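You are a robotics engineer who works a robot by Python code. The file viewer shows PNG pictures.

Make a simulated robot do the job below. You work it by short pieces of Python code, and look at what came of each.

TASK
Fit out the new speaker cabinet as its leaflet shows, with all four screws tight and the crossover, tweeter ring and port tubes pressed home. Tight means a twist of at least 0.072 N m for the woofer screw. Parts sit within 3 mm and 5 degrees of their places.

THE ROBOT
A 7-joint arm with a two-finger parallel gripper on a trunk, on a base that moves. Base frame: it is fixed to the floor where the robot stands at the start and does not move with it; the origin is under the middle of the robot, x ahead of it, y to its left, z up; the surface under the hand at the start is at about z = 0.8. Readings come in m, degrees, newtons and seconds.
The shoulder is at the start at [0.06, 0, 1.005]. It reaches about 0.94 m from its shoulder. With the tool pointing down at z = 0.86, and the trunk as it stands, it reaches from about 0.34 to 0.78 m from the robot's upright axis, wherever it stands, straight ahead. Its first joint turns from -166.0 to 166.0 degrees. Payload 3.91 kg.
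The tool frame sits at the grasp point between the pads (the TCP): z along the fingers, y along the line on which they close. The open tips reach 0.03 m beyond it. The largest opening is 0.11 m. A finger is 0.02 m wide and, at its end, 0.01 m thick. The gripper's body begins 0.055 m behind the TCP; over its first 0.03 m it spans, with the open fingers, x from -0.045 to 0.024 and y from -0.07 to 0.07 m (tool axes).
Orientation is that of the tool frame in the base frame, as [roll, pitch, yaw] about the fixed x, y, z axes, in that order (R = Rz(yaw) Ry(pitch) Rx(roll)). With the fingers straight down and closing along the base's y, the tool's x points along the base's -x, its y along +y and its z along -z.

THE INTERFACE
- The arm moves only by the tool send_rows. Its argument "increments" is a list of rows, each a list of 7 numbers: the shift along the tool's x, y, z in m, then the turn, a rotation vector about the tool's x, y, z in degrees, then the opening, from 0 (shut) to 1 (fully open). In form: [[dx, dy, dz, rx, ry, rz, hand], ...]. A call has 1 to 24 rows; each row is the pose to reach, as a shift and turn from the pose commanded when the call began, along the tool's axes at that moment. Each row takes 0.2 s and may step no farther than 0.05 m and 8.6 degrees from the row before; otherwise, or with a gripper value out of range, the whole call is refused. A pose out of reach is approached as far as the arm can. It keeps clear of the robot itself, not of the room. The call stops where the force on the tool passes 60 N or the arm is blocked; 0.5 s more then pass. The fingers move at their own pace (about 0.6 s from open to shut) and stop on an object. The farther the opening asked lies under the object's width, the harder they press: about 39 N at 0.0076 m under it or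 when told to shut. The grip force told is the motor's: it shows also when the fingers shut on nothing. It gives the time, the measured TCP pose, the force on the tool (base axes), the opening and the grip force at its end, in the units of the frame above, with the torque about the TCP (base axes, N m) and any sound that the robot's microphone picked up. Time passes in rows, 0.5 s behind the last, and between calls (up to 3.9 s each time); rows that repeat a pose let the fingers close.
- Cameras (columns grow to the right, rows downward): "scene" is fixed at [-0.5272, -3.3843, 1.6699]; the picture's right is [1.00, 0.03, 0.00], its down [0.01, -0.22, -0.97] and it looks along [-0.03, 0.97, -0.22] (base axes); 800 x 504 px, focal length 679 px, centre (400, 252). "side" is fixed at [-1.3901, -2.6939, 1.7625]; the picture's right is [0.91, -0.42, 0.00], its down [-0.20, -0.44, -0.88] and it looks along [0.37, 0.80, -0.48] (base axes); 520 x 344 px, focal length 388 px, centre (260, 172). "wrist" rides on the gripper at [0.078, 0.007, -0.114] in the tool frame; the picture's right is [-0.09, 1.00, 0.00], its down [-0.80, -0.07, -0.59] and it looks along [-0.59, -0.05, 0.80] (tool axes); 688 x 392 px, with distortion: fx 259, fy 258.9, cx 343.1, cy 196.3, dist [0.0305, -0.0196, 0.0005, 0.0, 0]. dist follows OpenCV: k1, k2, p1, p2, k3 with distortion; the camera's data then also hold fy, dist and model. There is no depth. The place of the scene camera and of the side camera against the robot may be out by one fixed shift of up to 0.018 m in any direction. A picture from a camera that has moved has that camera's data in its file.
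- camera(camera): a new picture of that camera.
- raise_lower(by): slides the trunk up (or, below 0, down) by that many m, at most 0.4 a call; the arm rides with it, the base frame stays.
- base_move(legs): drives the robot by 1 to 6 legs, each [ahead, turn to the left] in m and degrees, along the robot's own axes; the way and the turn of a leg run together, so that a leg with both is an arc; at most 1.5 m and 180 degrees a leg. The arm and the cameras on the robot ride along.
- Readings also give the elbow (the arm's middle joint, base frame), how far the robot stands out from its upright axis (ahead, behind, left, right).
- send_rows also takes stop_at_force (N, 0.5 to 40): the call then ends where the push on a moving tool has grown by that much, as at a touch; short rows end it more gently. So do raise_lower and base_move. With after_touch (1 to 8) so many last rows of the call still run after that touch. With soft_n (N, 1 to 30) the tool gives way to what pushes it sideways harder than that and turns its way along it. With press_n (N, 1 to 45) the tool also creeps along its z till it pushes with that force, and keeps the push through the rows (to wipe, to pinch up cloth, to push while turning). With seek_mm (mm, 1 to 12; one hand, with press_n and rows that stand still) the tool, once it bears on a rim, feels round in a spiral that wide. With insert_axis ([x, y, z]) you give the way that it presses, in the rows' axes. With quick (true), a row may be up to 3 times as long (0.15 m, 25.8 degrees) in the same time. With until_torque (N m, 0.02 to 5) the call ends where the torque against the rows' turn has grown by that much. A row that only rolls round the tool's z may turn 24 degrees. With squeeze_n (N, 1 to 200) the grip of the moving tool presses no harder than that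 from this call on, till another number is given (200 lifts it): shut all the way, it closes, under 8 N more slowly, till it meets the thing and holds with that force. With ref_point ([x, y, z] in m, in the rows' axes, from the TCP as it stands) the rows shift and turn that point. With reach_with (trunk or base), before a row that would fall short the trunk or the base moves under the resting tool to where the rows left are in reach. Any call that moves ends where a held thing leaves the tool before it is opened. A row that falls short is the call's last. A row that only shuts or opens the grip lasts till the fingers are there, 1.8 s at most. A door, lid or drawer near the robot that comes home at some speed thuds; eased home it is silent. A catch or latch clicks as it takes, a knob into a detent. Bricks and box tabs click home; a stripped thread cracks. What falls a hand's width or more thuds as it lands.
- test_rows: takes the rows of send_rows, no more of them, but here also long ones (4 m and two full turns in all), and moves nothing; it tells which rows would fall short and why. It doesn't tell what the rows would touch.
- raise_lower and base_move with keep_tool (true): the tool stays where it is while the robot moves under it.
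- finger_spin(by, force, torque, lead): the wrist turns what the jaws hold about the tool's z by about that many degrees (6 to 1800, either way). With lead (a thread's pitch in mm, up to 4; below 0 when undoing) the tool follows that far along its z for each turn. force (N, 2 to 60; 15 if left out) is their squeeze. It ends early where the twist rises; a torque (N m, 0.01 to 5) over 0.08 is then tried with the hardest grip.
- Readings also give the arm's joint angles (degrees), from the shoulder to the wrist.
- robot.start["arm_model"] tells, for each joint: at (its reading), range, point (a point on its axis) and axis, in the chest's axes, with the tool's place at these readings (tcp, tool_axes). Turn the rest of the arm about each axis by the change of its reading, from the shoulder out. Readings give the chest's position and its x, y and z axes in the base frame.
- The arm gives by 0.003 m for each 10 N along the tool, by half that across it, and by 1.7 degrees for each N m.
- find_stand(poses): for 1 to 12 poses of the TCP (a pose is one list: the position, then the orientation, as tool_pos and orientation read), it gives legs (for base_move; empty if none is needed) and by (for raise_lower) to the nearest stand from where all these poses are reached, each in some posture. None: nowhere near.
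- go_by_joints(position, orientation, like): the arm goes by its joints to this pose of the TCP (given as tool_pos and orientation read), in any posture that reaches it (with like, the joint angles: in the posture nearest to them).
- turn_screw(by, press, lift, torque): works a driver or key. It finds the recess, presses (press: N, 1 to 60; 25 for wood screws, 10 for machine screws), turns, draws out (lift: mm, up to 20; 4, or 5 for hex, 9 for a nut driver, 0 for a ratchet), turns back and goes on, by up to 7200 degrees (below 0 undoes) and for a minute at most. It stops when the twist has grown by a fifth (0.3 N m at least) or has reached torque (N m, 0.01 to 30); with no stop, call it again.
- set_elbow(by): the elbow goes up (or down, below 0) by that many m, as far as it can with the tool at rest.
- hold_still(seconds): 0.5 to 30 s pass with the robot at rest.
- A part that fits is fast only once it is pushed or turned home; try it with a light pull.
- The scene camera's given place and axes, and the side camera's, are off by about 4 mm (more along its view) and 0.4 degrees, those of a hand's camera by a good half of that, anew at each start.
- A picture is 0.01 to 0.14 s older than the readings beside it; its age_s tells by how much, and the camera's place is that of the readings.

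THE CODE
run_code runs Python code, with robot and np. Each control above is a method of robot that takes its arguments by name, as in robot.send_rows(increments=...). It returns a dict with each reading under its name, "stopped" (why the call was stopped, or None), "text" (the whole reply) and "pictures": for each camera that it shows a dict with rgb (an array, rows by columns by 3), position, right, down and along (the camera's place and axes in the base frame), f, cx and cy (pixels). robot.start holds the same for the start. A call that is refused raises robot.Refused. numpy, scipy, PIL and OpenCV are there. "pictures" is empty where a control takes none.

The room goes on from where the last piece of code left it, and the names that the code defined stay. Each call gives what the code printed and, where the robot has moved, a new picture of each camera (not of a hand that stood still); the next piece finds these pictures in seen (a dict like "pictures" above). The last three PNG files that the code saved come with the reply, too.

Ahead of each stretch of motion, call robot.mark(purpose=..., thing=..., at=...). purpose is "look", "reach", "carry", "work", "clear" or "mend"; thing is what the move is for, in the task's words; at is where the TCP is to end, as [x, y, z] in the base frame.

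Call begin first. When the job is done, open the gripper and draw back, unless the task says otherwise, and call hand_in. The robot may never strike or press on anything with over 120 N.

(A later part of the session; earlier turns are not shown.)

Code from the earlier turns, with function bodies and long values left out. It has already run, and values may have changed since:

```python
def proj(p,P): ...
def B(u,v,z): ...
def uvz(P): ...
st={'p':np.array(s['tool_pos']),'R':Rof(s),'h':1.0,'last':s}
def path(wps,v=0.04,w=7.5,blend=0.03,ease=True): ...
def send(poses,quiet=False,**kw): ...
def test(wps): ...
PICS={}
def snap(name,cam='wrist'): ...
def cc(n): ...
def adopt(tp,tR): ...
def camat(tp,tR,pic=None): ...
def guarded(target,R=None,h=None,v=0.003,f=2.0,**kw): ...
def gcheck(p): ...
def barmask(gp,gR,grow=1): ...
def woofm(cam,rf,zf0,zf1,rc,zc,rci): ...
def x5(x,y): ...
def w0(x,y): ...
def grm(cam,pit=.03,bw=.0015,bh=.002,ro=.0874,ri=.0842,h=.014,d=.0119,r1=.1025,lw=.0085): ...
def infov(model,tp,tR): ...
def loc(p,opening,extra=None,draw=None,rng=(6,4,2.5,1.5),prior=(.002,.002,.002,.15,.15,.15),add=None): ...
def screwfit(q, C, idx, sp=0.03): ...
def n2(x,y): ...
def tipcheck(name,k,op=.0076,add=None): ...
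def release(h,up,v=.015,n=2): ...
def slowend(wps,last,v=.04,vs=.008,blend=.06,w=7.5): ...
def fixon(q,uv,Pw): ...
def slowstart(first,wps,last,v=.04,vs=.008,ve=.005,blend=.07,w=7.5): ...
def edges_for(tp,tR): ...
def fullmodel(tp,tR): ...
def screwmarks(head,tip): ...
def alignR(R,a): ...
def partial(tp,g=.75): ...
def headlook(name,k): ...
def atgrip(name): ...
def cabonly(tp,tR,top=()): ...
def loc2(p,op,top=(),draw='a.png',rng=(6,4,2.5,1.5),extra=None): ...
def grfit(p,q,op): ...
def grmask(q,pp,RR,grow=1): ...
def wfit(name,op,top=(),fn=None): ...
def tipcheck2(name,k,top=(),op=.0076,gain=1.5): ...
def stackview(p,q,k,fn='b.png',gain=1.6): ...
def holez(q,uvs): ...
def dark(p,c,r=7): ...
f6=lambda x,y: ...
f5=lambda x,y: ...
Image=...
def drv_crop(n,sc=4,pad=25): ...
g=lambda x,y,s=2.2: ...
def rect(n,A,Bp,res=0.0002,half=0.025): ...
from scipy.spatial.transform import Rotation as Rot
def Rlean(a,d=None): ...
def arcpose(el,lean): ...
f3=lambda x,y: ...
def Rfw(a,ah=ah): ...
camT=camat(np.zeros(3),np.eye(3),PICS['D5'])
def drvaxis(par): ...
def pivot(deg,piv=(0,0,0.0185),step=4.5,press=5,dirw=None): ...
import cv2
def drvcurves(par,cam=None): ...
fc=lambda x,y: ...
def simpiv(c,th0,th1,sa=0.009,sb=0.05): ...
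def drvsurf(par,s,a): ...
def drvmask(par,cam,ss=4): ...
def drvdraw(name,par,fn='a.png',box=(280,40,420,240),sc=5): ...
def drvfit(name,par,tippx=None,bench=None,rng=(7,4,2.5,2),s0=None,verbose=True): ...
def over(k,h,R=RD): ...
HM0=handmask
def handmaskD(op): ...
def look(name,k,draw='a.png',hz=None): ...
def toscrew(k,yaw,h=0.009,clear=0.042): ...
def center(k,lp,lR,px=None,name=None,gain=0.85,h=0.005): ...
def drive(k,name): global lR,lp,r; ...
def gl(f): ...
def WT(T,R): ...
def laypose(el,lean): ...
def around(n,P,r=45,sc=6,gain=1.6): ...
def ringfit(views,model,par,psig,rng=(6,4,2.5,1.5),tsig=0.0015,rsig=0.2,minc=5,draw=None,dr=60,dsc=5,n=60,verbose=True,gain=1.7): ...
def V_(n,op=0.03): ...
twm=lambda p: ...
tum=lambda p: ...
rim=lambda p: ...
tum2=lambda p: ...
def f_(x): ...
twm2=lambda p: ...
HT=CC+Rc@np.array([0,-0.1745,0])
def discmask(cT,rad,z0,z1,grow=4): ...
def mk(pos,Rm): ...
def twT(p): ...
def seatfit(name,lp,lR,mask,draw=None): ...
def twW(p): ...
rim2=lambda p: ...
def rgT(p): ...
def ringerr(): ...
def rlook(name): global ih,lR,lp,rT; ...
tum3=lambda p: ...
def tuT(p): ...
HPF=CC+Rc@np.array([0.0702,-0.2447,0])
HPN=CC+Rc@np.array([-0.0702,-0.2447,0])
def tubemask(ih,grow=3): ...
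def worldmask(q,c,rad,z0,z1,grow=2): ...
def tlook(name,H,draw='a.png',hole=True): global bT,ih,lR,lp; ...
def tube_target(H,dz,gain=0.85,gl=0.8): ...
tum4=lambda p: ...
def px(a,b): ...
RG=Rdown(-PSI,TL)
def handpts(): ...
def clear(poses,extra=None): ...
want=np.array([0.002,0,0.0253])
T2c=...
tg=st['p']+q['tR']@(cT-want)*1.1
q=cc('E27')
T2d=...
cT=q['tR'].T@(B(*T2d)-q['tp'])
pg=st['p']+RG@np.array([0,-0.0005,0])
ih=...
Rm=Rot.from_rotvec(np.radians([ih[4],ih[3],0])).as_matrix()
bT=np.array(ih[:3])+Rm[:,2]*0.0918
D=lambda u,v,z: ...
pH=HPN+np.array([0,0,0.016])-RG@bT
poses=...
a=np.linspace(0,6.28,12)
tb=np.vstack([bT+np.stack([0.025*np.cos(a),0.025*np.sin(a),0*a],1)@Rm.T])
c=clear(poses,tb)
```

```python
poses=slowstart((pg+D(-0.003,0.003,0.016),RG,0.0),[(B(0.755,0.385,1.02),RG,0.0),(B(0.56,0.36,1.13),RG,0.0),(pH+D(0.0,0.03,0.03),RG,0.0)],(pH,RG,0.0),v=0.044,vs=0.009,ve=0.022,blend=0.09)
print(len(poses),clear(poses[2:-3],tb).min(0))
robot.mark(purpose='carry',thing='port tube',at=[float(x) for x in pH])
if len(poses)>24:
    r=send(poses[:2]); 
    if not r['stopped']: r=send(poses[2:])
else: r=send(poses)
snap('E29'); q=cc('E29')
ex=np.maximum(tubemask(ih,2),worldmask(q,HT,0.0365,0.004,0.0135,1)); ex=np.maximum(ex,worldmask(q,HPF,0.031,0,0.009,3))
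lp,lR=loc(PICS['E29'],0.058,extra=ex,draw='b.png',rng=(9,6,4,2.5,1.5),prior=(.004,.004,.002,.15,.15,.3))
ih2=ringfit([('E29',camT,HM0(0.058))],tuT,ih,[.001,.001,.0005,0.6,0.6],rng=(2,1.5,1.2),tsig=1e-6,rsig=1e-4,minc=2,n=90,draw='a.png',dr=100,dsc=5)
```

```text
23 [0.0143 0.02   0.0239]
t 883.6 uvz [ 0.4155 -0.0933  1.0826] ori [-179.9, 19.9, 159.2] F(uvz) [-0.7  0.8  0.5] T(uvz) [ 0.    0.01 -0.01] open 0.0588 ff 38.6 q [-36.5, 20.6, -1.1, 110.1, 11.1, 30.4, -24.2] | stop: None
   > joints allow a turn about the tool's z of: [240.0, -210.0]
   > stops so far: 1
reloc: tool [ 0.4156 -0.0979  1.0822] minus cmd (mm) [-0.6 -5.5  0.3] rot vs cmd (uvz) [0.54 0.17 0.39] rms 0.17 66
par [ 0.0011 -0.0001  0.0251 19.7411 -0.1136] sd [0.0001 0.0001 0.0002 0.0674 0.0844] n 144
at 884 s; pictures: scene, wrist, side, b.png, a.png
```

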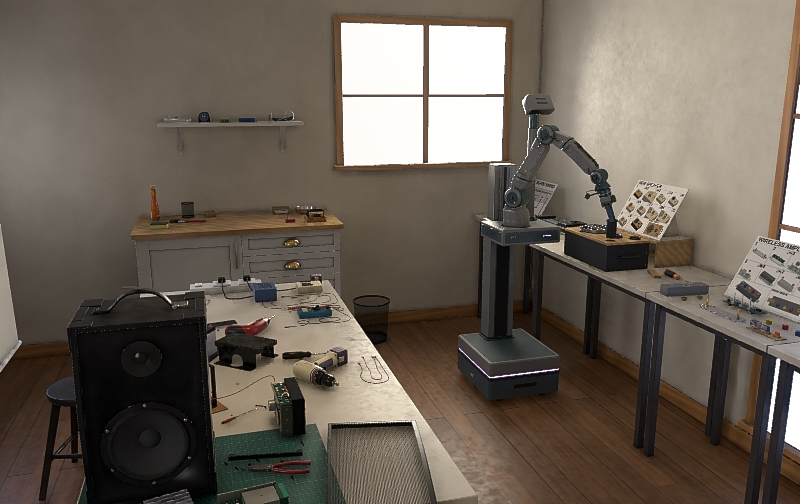

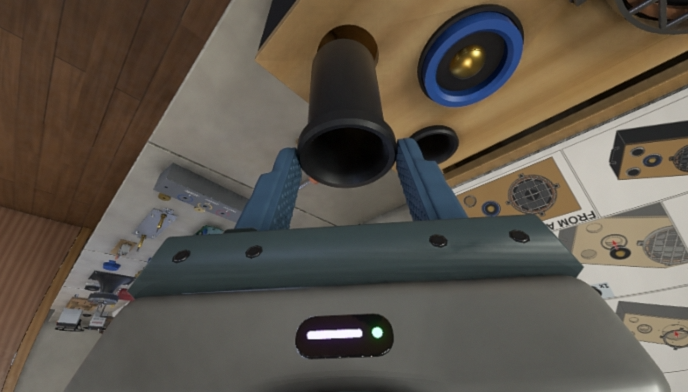

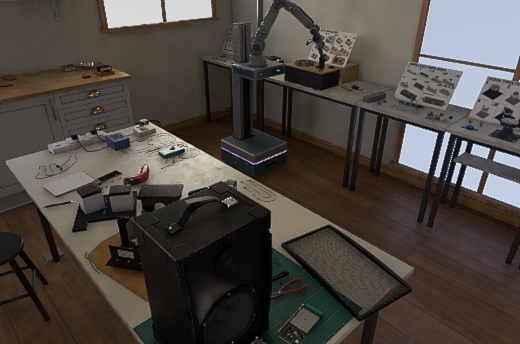

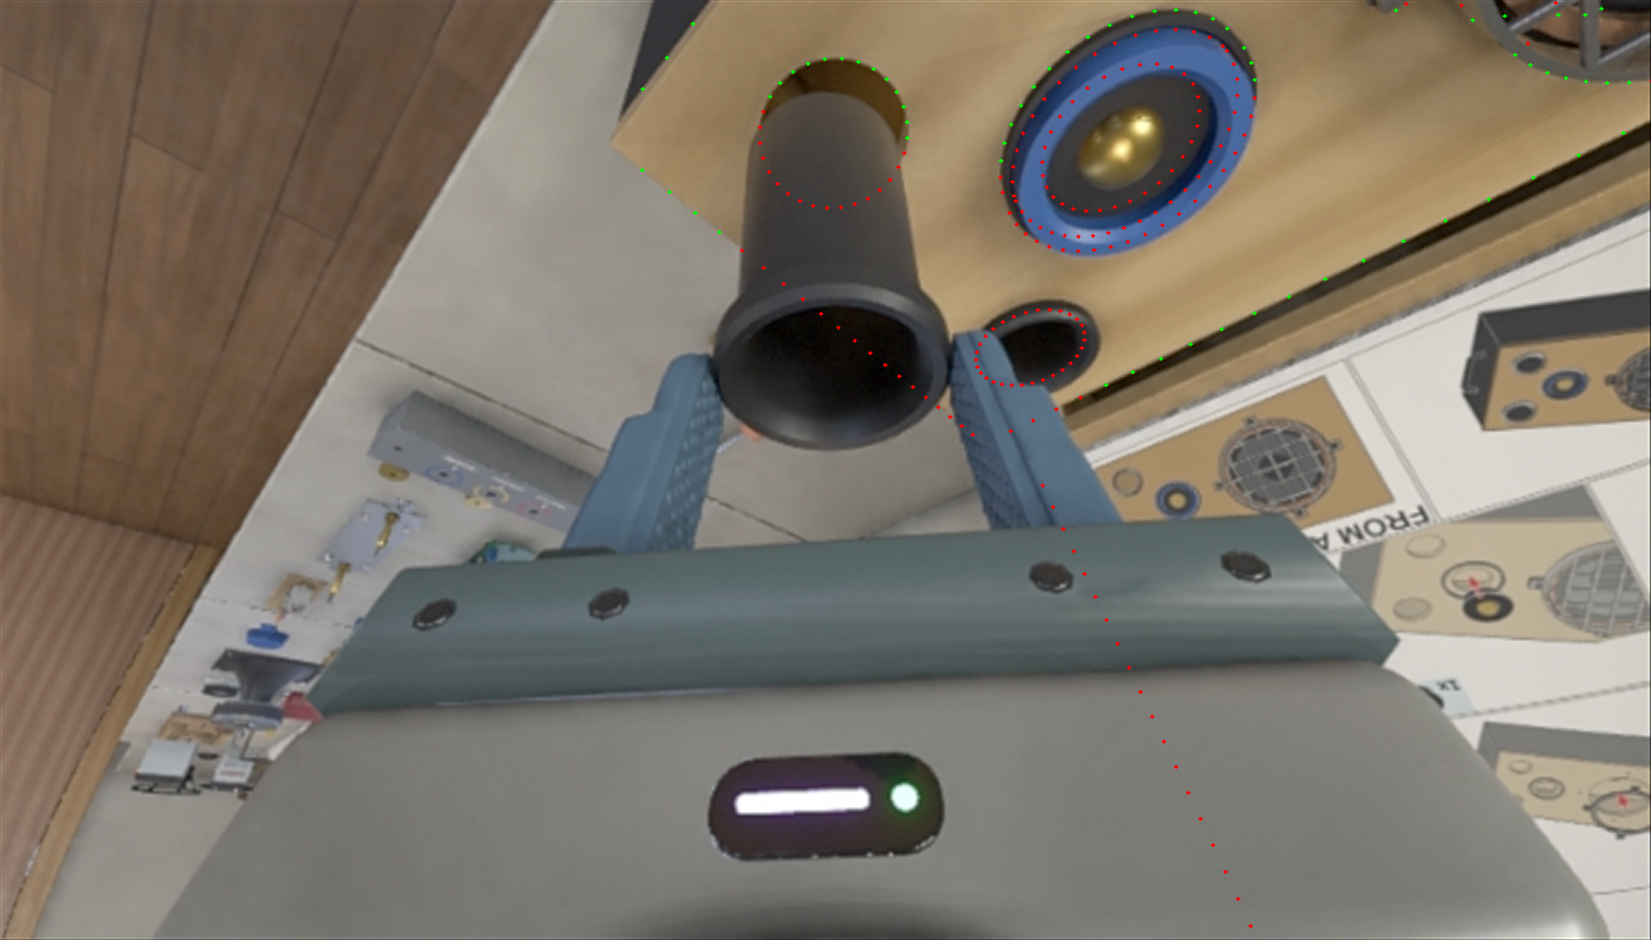

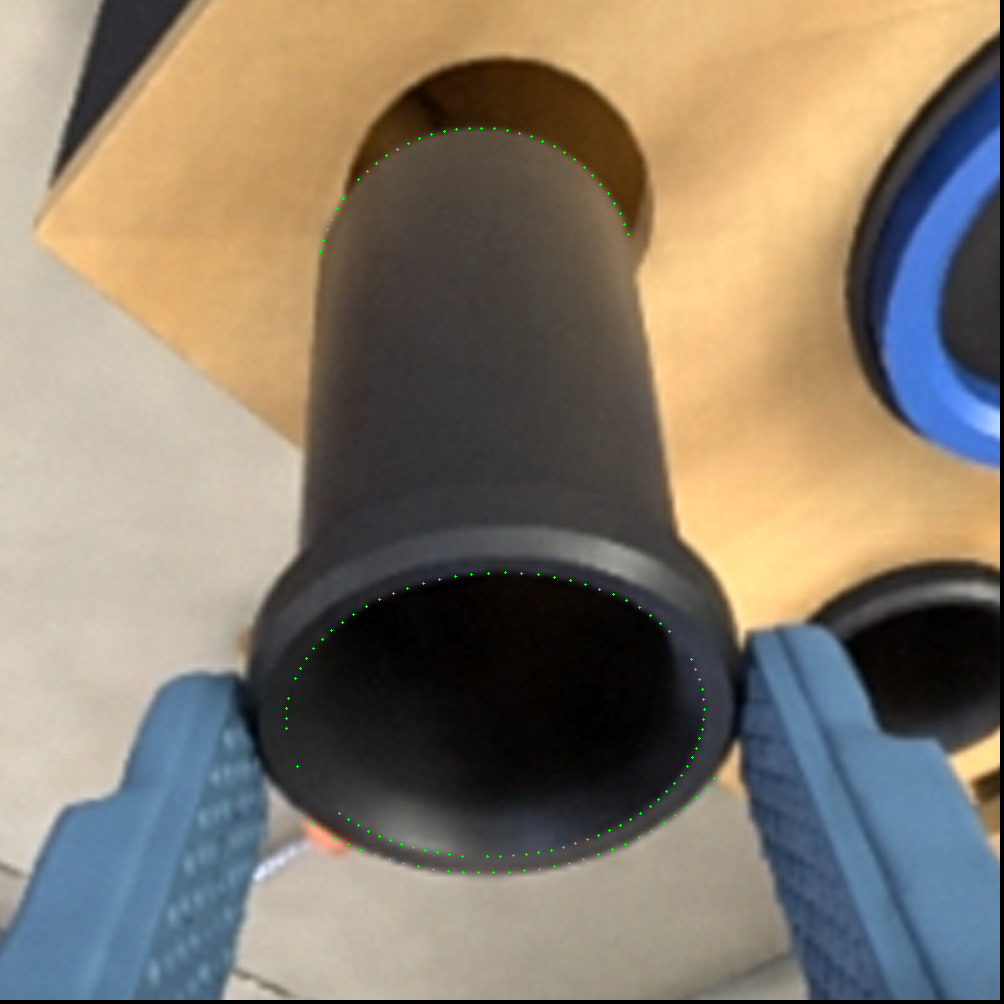

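```python
ih=ih2; Rm=Rot.from_rotvec(np.radians([ih[4],ih[3],0])).as_matrix(); bT=np.array(ih[:3])+Rm[:,2]*0.0918
print('bottom-hole',uvz(lp+lR@bT-HPN)*1000,np.degrees(uvz(lR@Rm[:,2])[:2]))
adopt(lp,lR); st['h']=0.0
pT,RT=tube_target(HPN,0.004,gain=0.9,gl=0.8)
robot.mark(purpose='carry',thing='port tube',at=[float(x) for x in pT])
r=send(path([(pT,RT,0.0)],v=0.005))
def tl2(name,H):
    global lp,lR
    if name not in PICS: snap(name)
    q=cc(name); ex=np.maximum(tubemask(ih,2),worldmask(q,HT,0.0365,0.004,0.0135,1)); ex=np.maximum(ex,worldmask(q,HPF,0.031,0,0.009,3))
    lp,lR=loc(PICS[name],0.058,extra=ex,draw='b.png')
    Bw=lp+lR@bT; print('bottom-hole',(uvz(Bw-H)*1000).round(1),np.degrees(uvz(lR@Rm[:,2])[:2]).round(2))
    q=camat(lp,lR,PICS[name]); a=np.linspace(0,2*np.pi,48,endpoint=False); e=np.stack([np.cos(a),np.sin(a),0*a],1); c=proj(q,H)
    M=np.array([[11,0,(42-c[0])*11],[0,11,(42-c[1])*11]]); im=np.clip(cv2.warpAffine(np.ascontiguousarray(PICS[name]['rgb']),M,(924,924),flags=cv2.INTER_CUBIC)*1.6,0,255).astype(np.uint8)
    for P_,col in((H+0.0252*e,(0,255,0)),(Bw+0.0251*e@(lR@Rm).T,(255,0,0))):
        for u in (proj(q,P_)-c+42)*11: cv2.circle(im,(int(u[0]+.5),int(u[1]+.5)),2,col,-1)
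    Image.fromarray(im).save('a.png'); return ex
ex=tl2('E30',HPN)
```

```text
bottom-hole [-1.0925 -4.313  16.122 ] [0.1012 0.4685]
t 884.7 uvz [ 0.4161 -0.0881  1.0693] ori [-179.9, 19.9, 159.2] F(uvz) [-0.6  0.2 -0.5] T(uvz) [0.01 0.02 0.02] open 0.0588 ff 38.9 q [-36.7, 21.3, -0.8, 111.5, 11.2, 28.3, -24.0] | stop: None
   > joints allow a turn about the tool's z of: [240.0, -210.0]
   > stops so far: 1
reloc: tool [ 0.4169 -0.0928  1.0706] minus cmd (mm) [0.2 0.5 0.6] rot vs cmd (uvz) [0.48 0.1  0.07] rms 0.26 64
bottom-hole [-0.1  1.1  4.5] [-0.08  0.57]
at 885 s; pictures: scene, wrist, side, b.png, a.png
```

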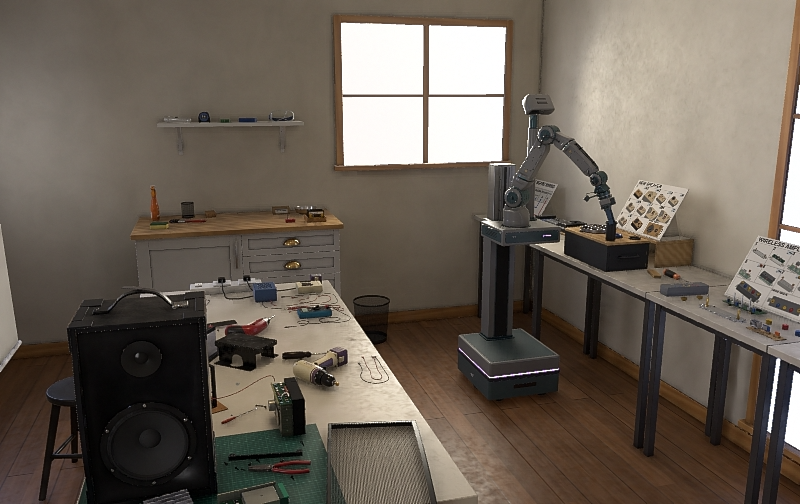

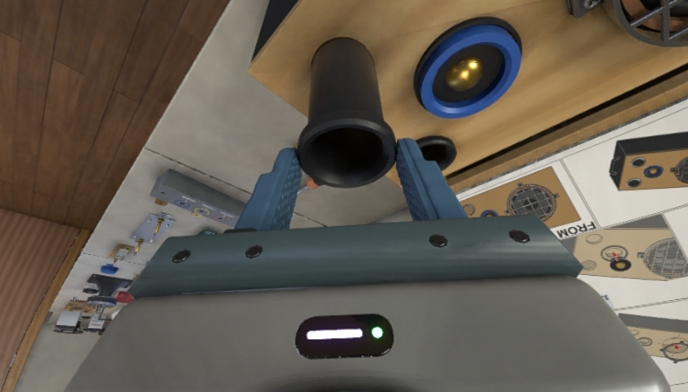

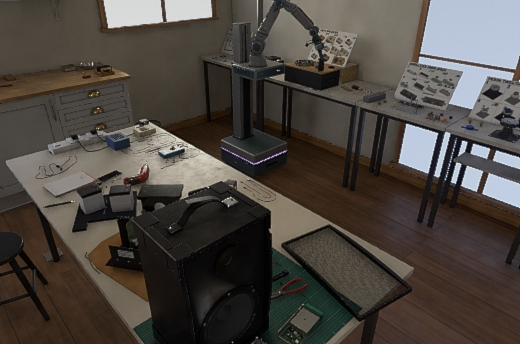

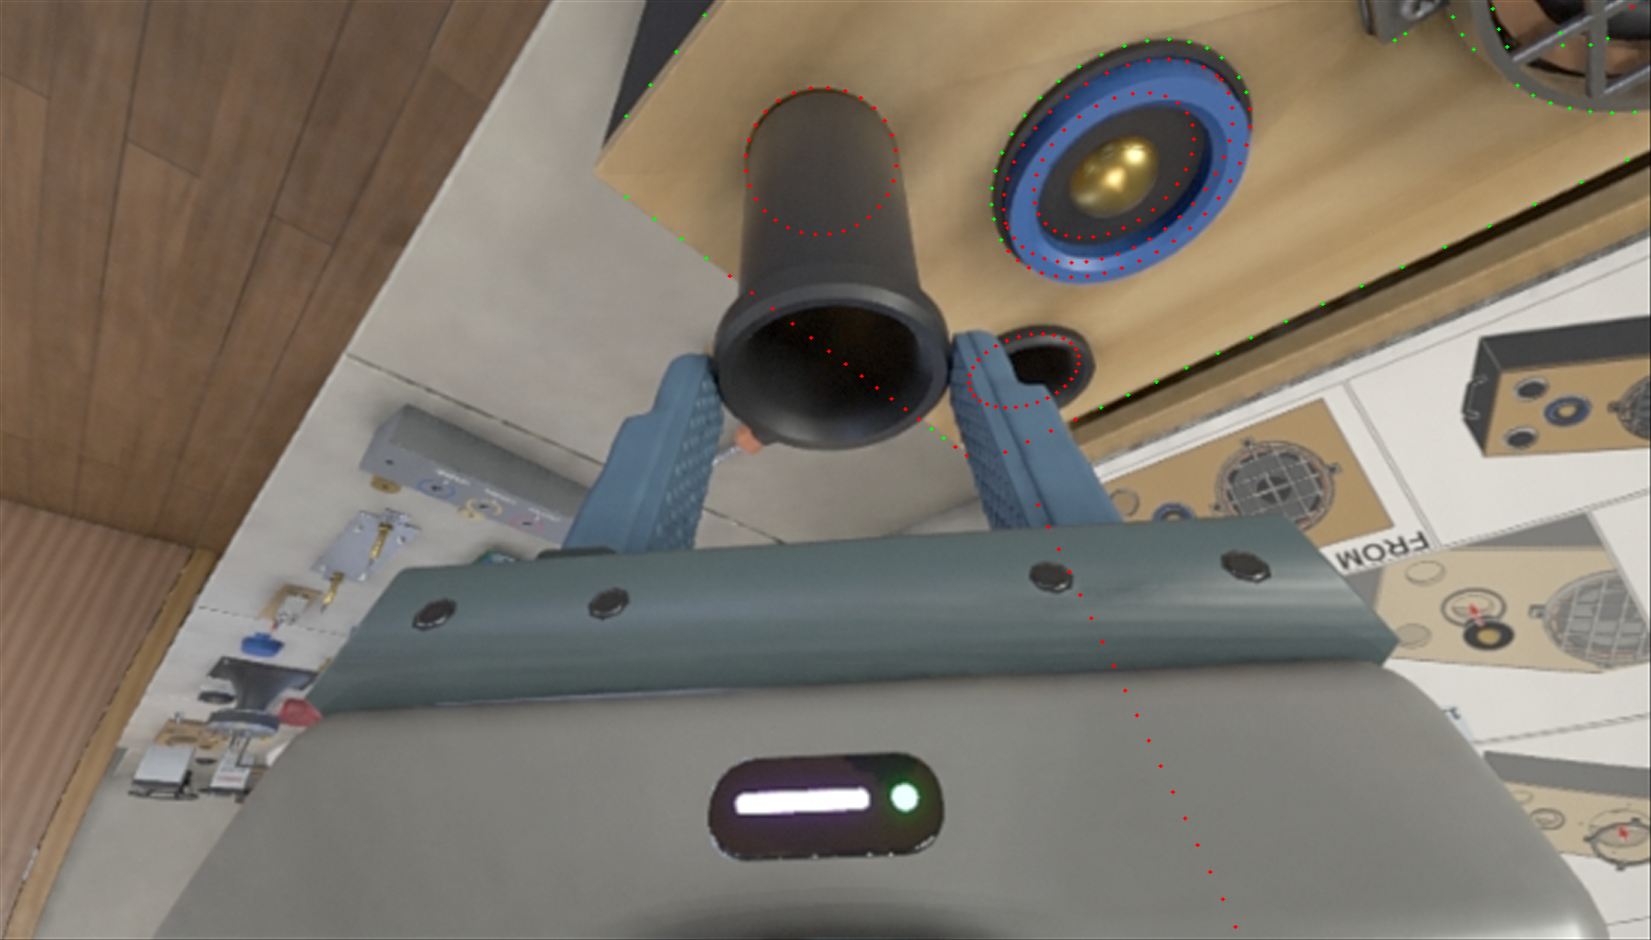

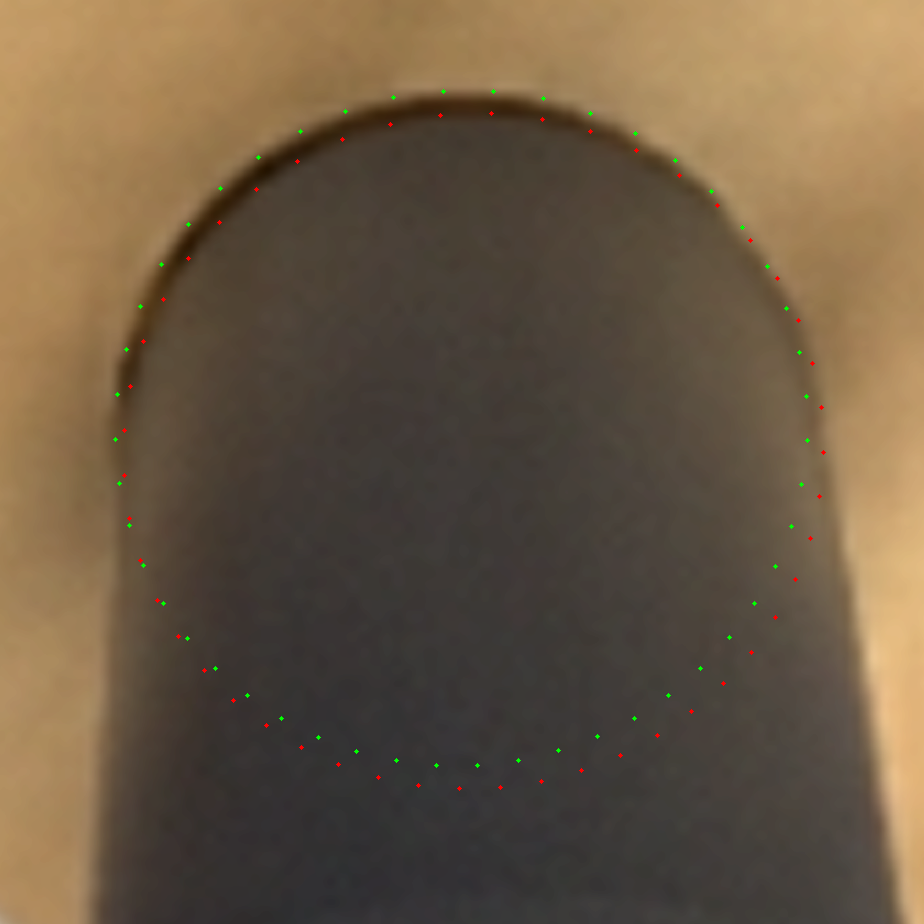

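```python
p1=st['p']+D(0,-0.0009,-0.002); p2=p1+D(0,0,-0.015)
robot.mark(purpose='carry',thing='port tube',at=[float(x) for x in (p1+[0,0,-0.085])])
poses=[(p1,st['R'],0.0)]+[(p1+(p2-p1)*k/8,st['R'],0.0) for k in range(1,9)]
r=send(poses,stop_at_force=3.0)
ex=tl2('E31',HPN)
```

```text
t 887.0 uvz [ 0.4175 -0.0891  1.052 ] ori [-179.4, 20.1, 159.2] F(uvz) [-0.4  0.5 -0.6] T(uvz) [ 0.01 -0.01  0.01] open 0.0588 ff 39.0 q [-36.7, 23.1, -0.6, 112.2, 11.2, 25.5, -24.2] | stop: None
   > joints allow a turn about the tool's z of: [240.0, -210.0]
   > stops so far: 1
reloc: tool [ 0.4179 -0.0938  1.0527] minus cmd (mm) [ 1.2  0.4 -0.4] rot vs cmd (uvz) [0.05 0.32 0.11] rms 0.34 59
bottom-hole [  0.5  -0.8 -13.4] [-0.3   0.14]
at 887 s; pictures: scene, wrist, side, b.png, a.png
```

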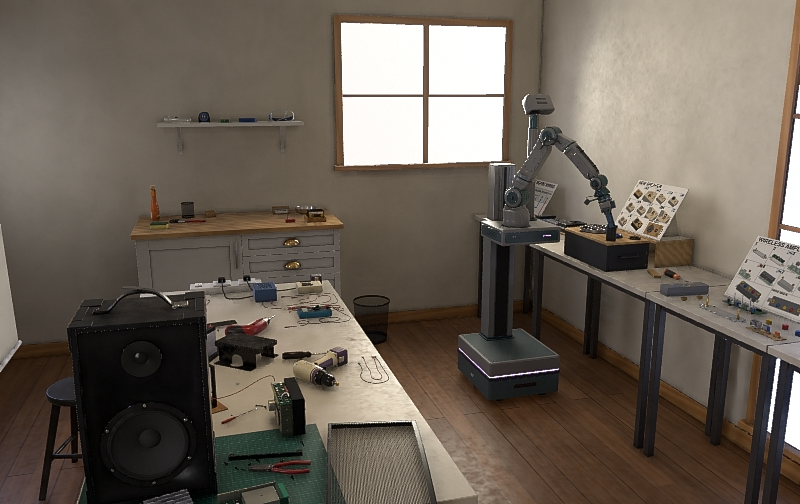

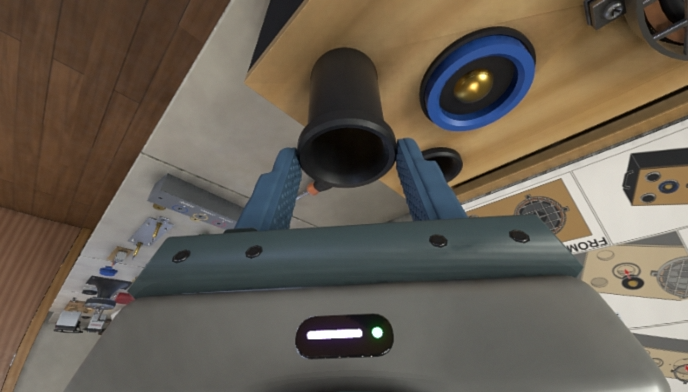

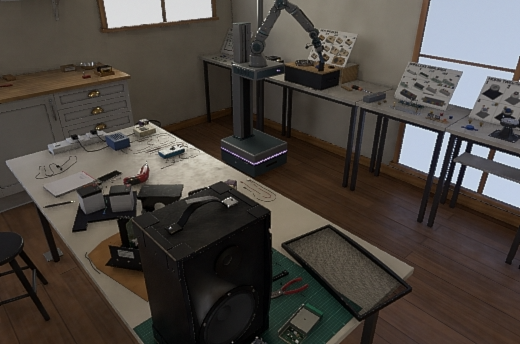

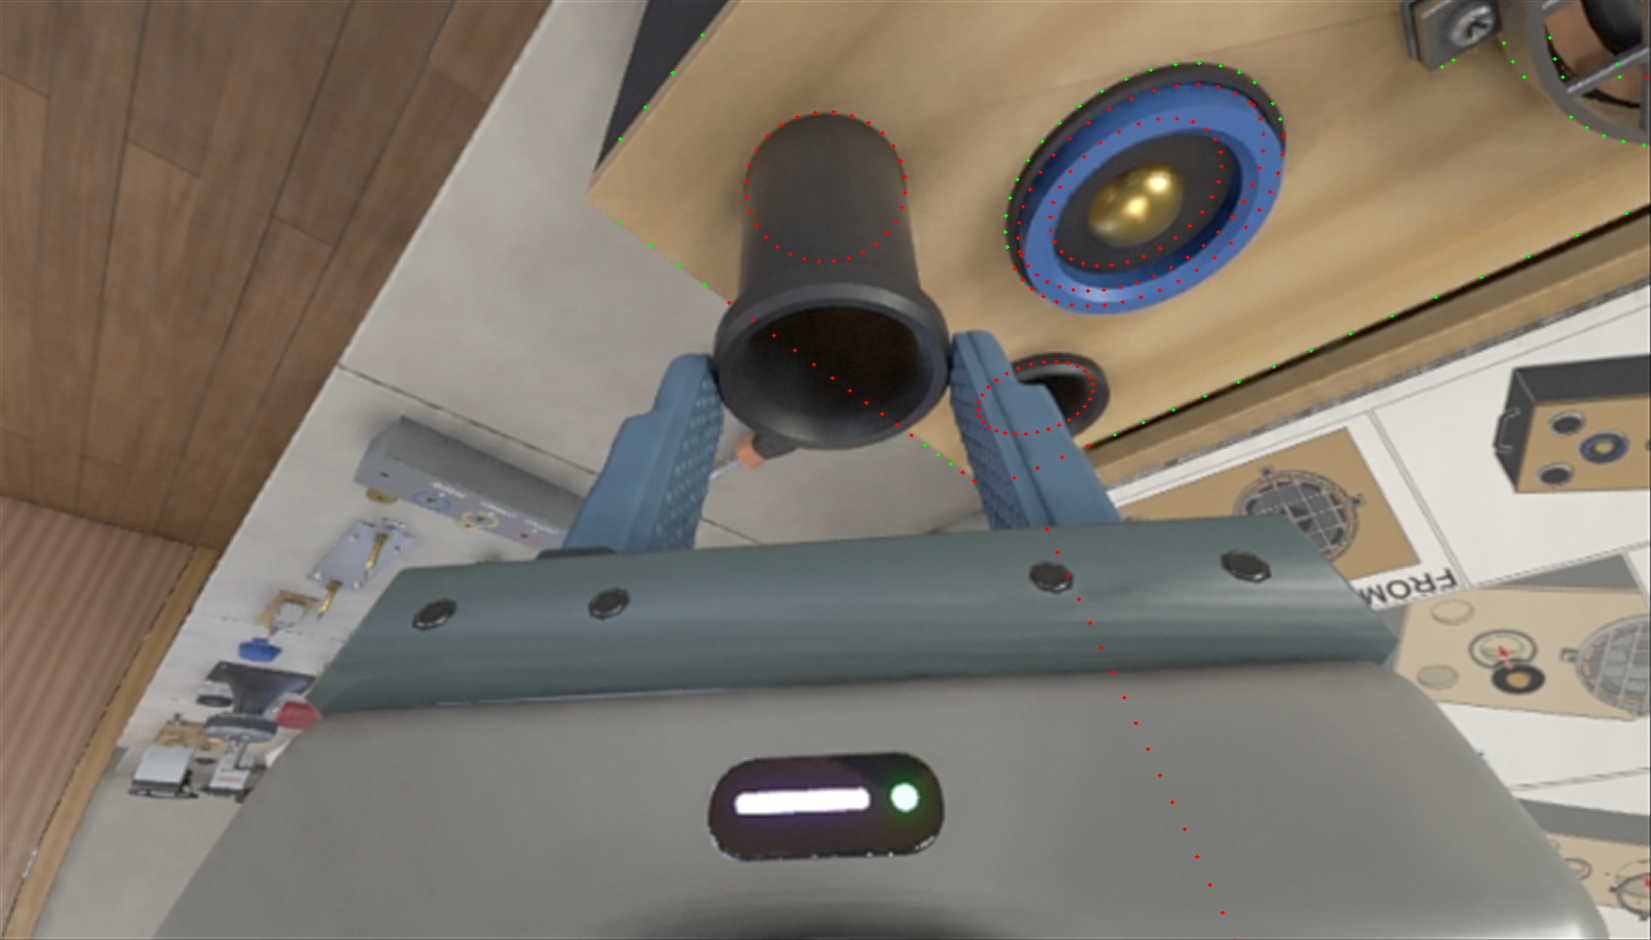

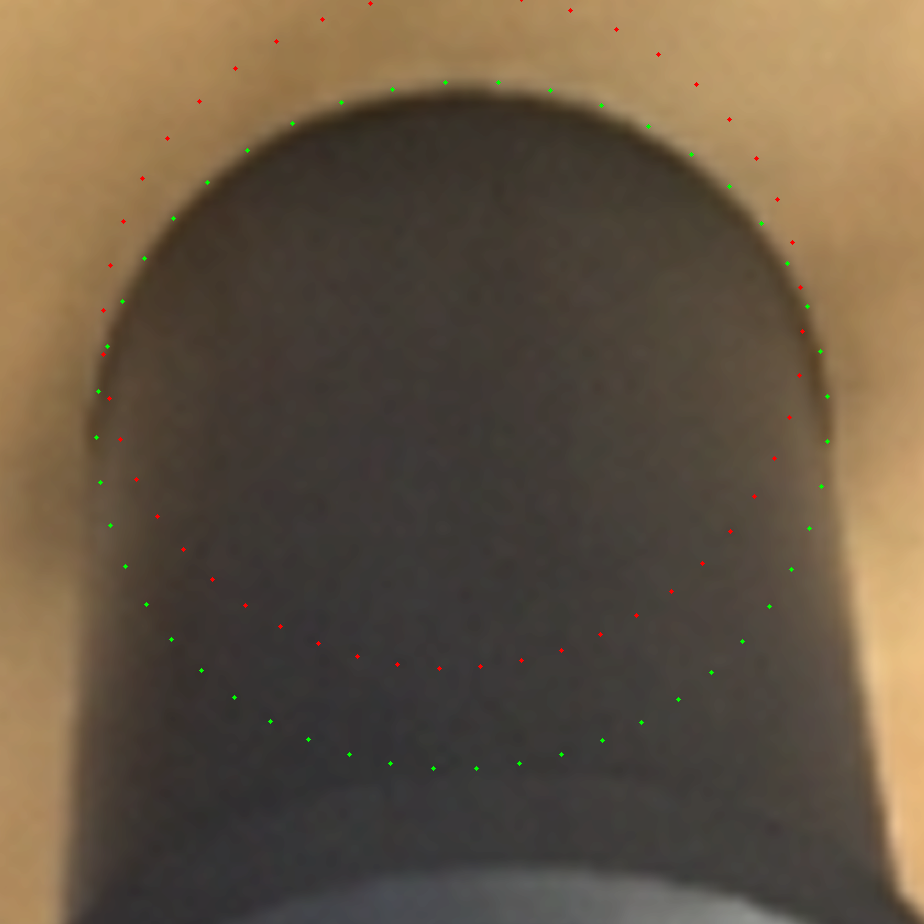

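```python
print('HT in tool xy',lR.T@(HT-HPN),np.linalg.norm(HT-HPN))
under=(lp+lR@(np.array(ih[:3])+Rm[:,2]*0.0084))[2]-HPN[2]; print(under)
tg=st['p']+D(-0.0007,0.0003,-(under-0.003))
r=guarded(tg,v=0.005,f=6.0)
ex=tl2('E32',HPN)
under=(lp+lR@(np.array(ih[:3])+Rm[:,2]*0.0084))[2]-HPN[2]; print('collar underside',under,'low finger corner',(lp+lR@np.array([0.01,0,0.03]))[2]-HPN[2])
```

```text
HT in tool xy [-0.0114  0.0985  0.0037] 0.09927779207859128
0.07000386302195616
t 890.2 uvz [ 0.4175 -0.0901  0.9863] ori [-179.5, 20.1, 159.2] F(uvz) [ 1.  -0.7  0.2] T(uvz) [ 0.01 -0.01  0.01] open 0.0588 ff 39.0 q [-34.3, 30.0, 2.3, 114.6, 12.6, 16.2, -26.5] | stop: None
   > joints allow a turn about the tool's z of: [250.0, -210.0]
   > stops so far: 1
reloc: tool [ 0.417  -0.0927  0.9863] minus cmd (mm) [0.9 1.2 0.2] rot vs cmd (uvz) [-0.5  -0.08 -0.3 ] rms 0.13 44
bottom-hole [  0.3  -0.9 -79.7] [ 0.1  -0.41]
collar underside 0.003693654518168721 low finger corner 0.004461474906966689
at 890 s; pictures: scene, wrist, side, b.png, a.png
```

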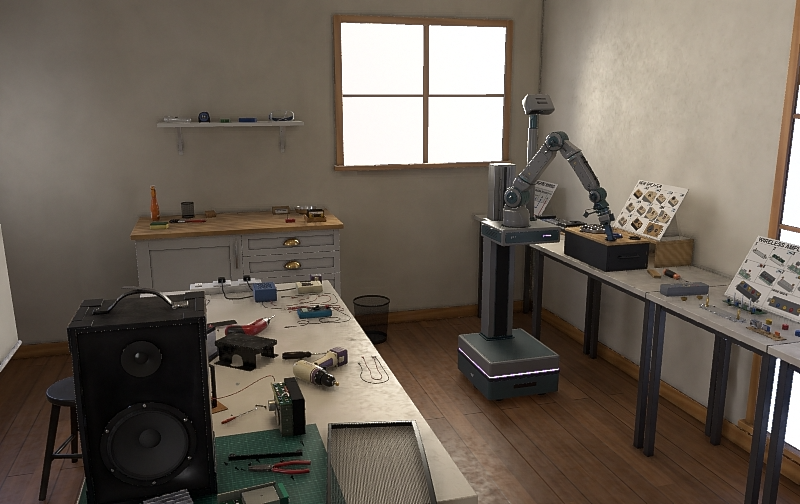

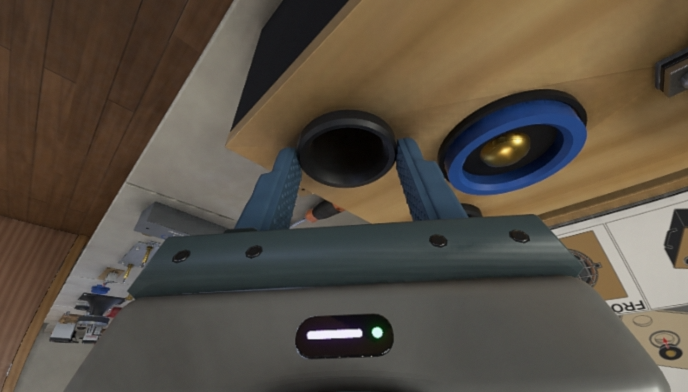

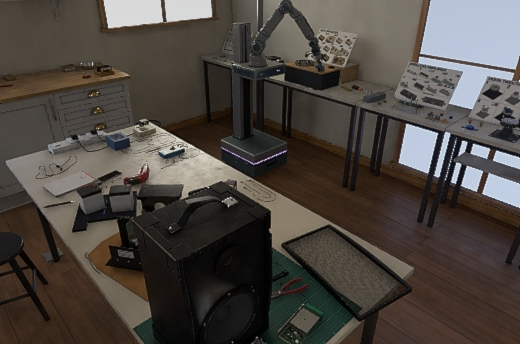

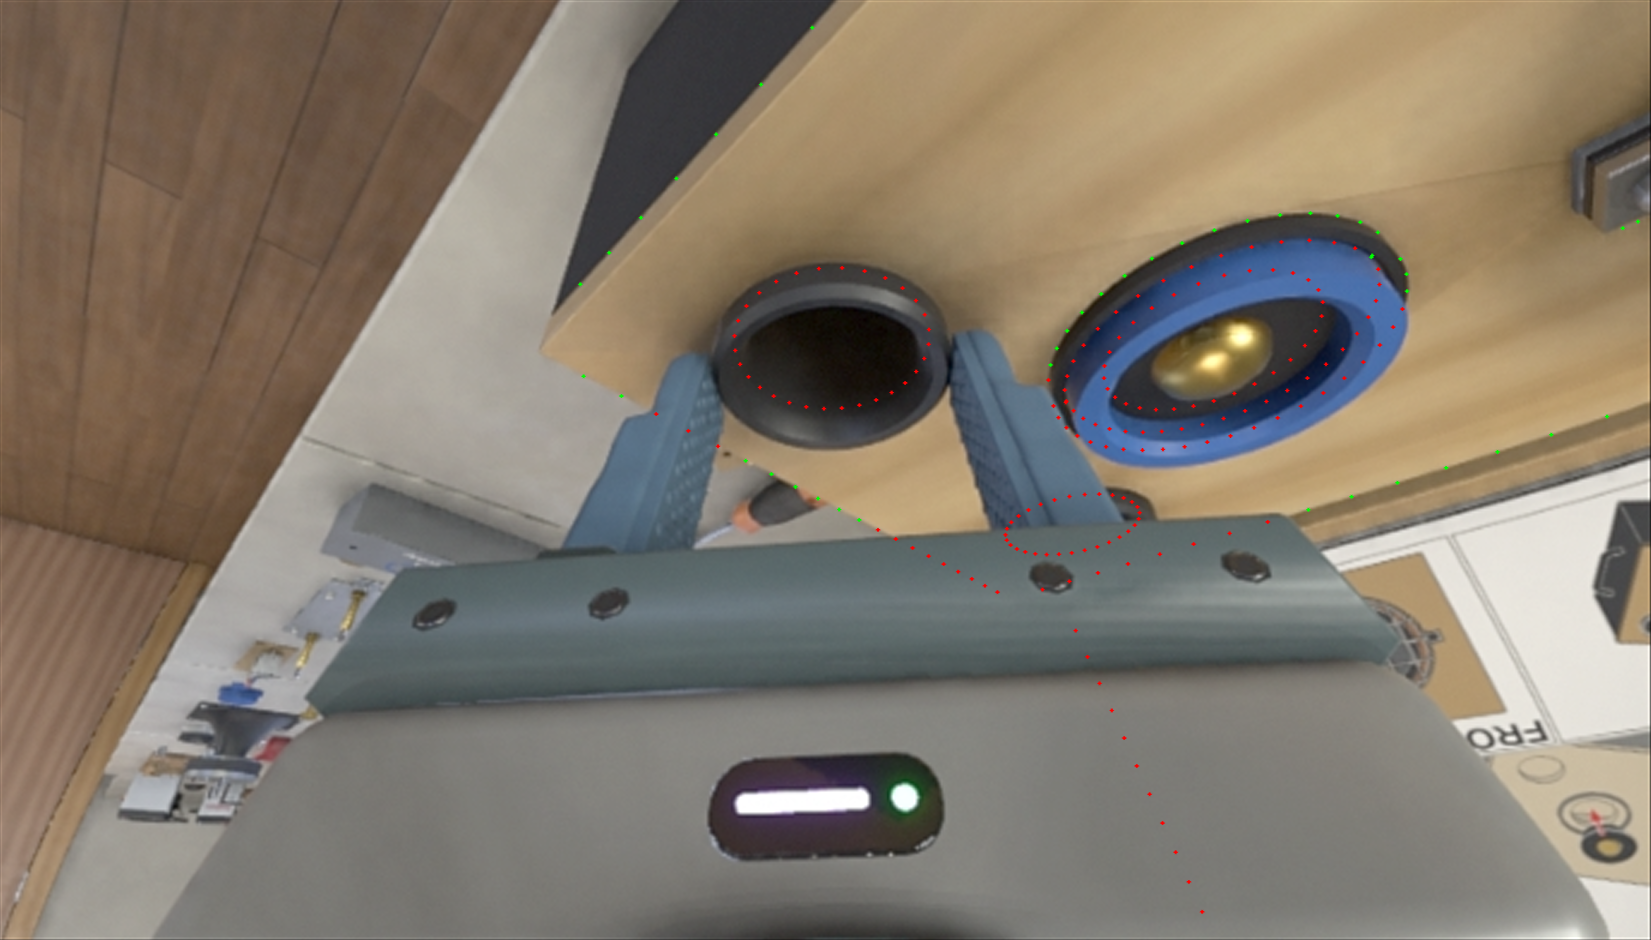

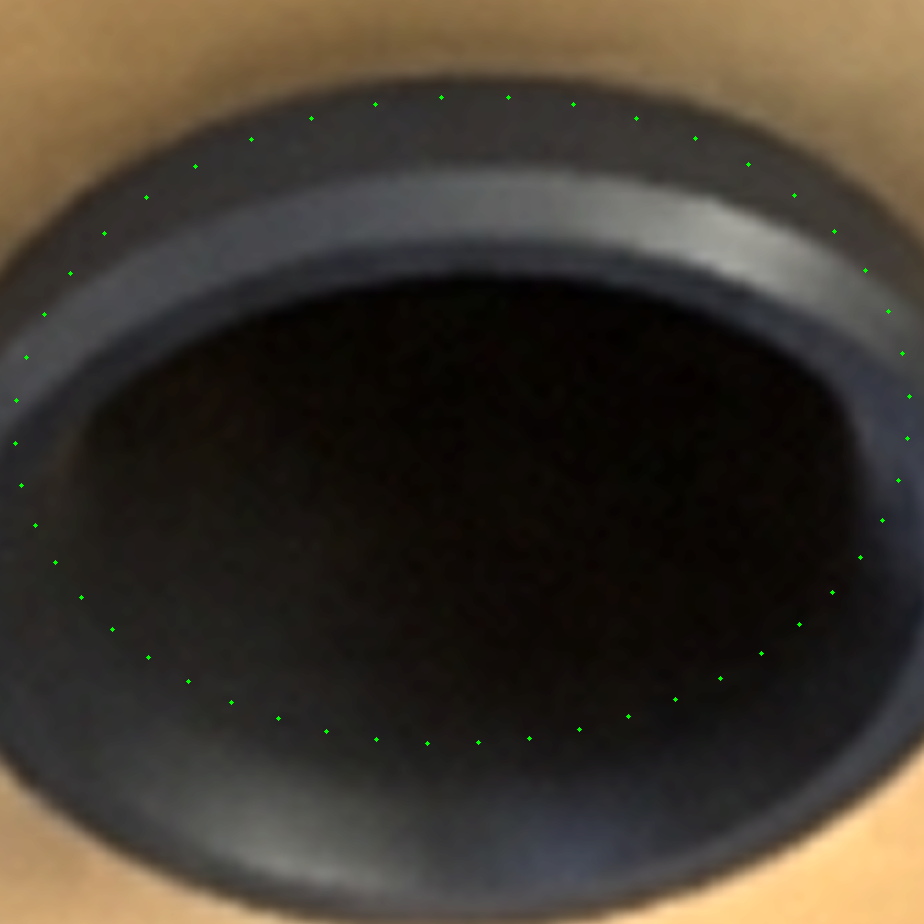

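```python
p_top=st['p'].copy()
tg=p_top+np.array([0,0,-0.010])
robot.mark(purpose='work',thing='port tube',at=[float(x) for x in (p_top+[0,0,-0.004])])
r=send(path([(tg,None,0.0)],v=0.0016,ease=False))
ex=tl2('E33',HPN)
ih2=ringfit([('E33',camT,HM0(0.058))],tuT,ih,[.001,.001,.001,0.01,0.01],rng=(2,1.5,1.2),tsig=1e-6,rsig=1e-4,minc=3,n=90)
under=(lp+lR@(np.array(ih2[:3])+Rm[:,2]*0.0084))[2]-HPN[2]; print('collar underside',under,'low finger corner',(lp+lR@np.array([0.01,0,0.03]))[2]-HPN[2])
```

```text
t 891.7 uvz [ 0.4163 -0.0901  0.9806] ori [-179.8, 20.3, 159.2] F(uvz) [-1.5  0.7 10.9] T(uvz) [ 0.32 -0.22  0.01] open 0.0588 ff 38.6 q [-33.3, 30.8, 3.3, 114.4, 13.0, 15.6, -27.1] | stop: None
   > joints allow a turn about the tool's z of: [250.0, -220.0]
   > stops so far: 1
reloc: tool [ 0.4172 -0.0933  0.982 ] minus cmd (mm) [1.1 0.6 6. ] rot vs cmd (uvz) [-0.36 -0.5  -0.24] rms 0.11 38
bottom-hole [  1.3  -1.2 -83.9] [ 0.52 -0.27]
par [ 0.0012 -0.0001  0.025  19.7422 -0.1126] sd [0.0001 0.0001 0.0002 0.01   0.01  ] n 107
collar underside -0.0004798726778348916 low finger corner 0.00020583735548806992
at 892 s; pictures: scene, wrist, side, b.png, a.png
```

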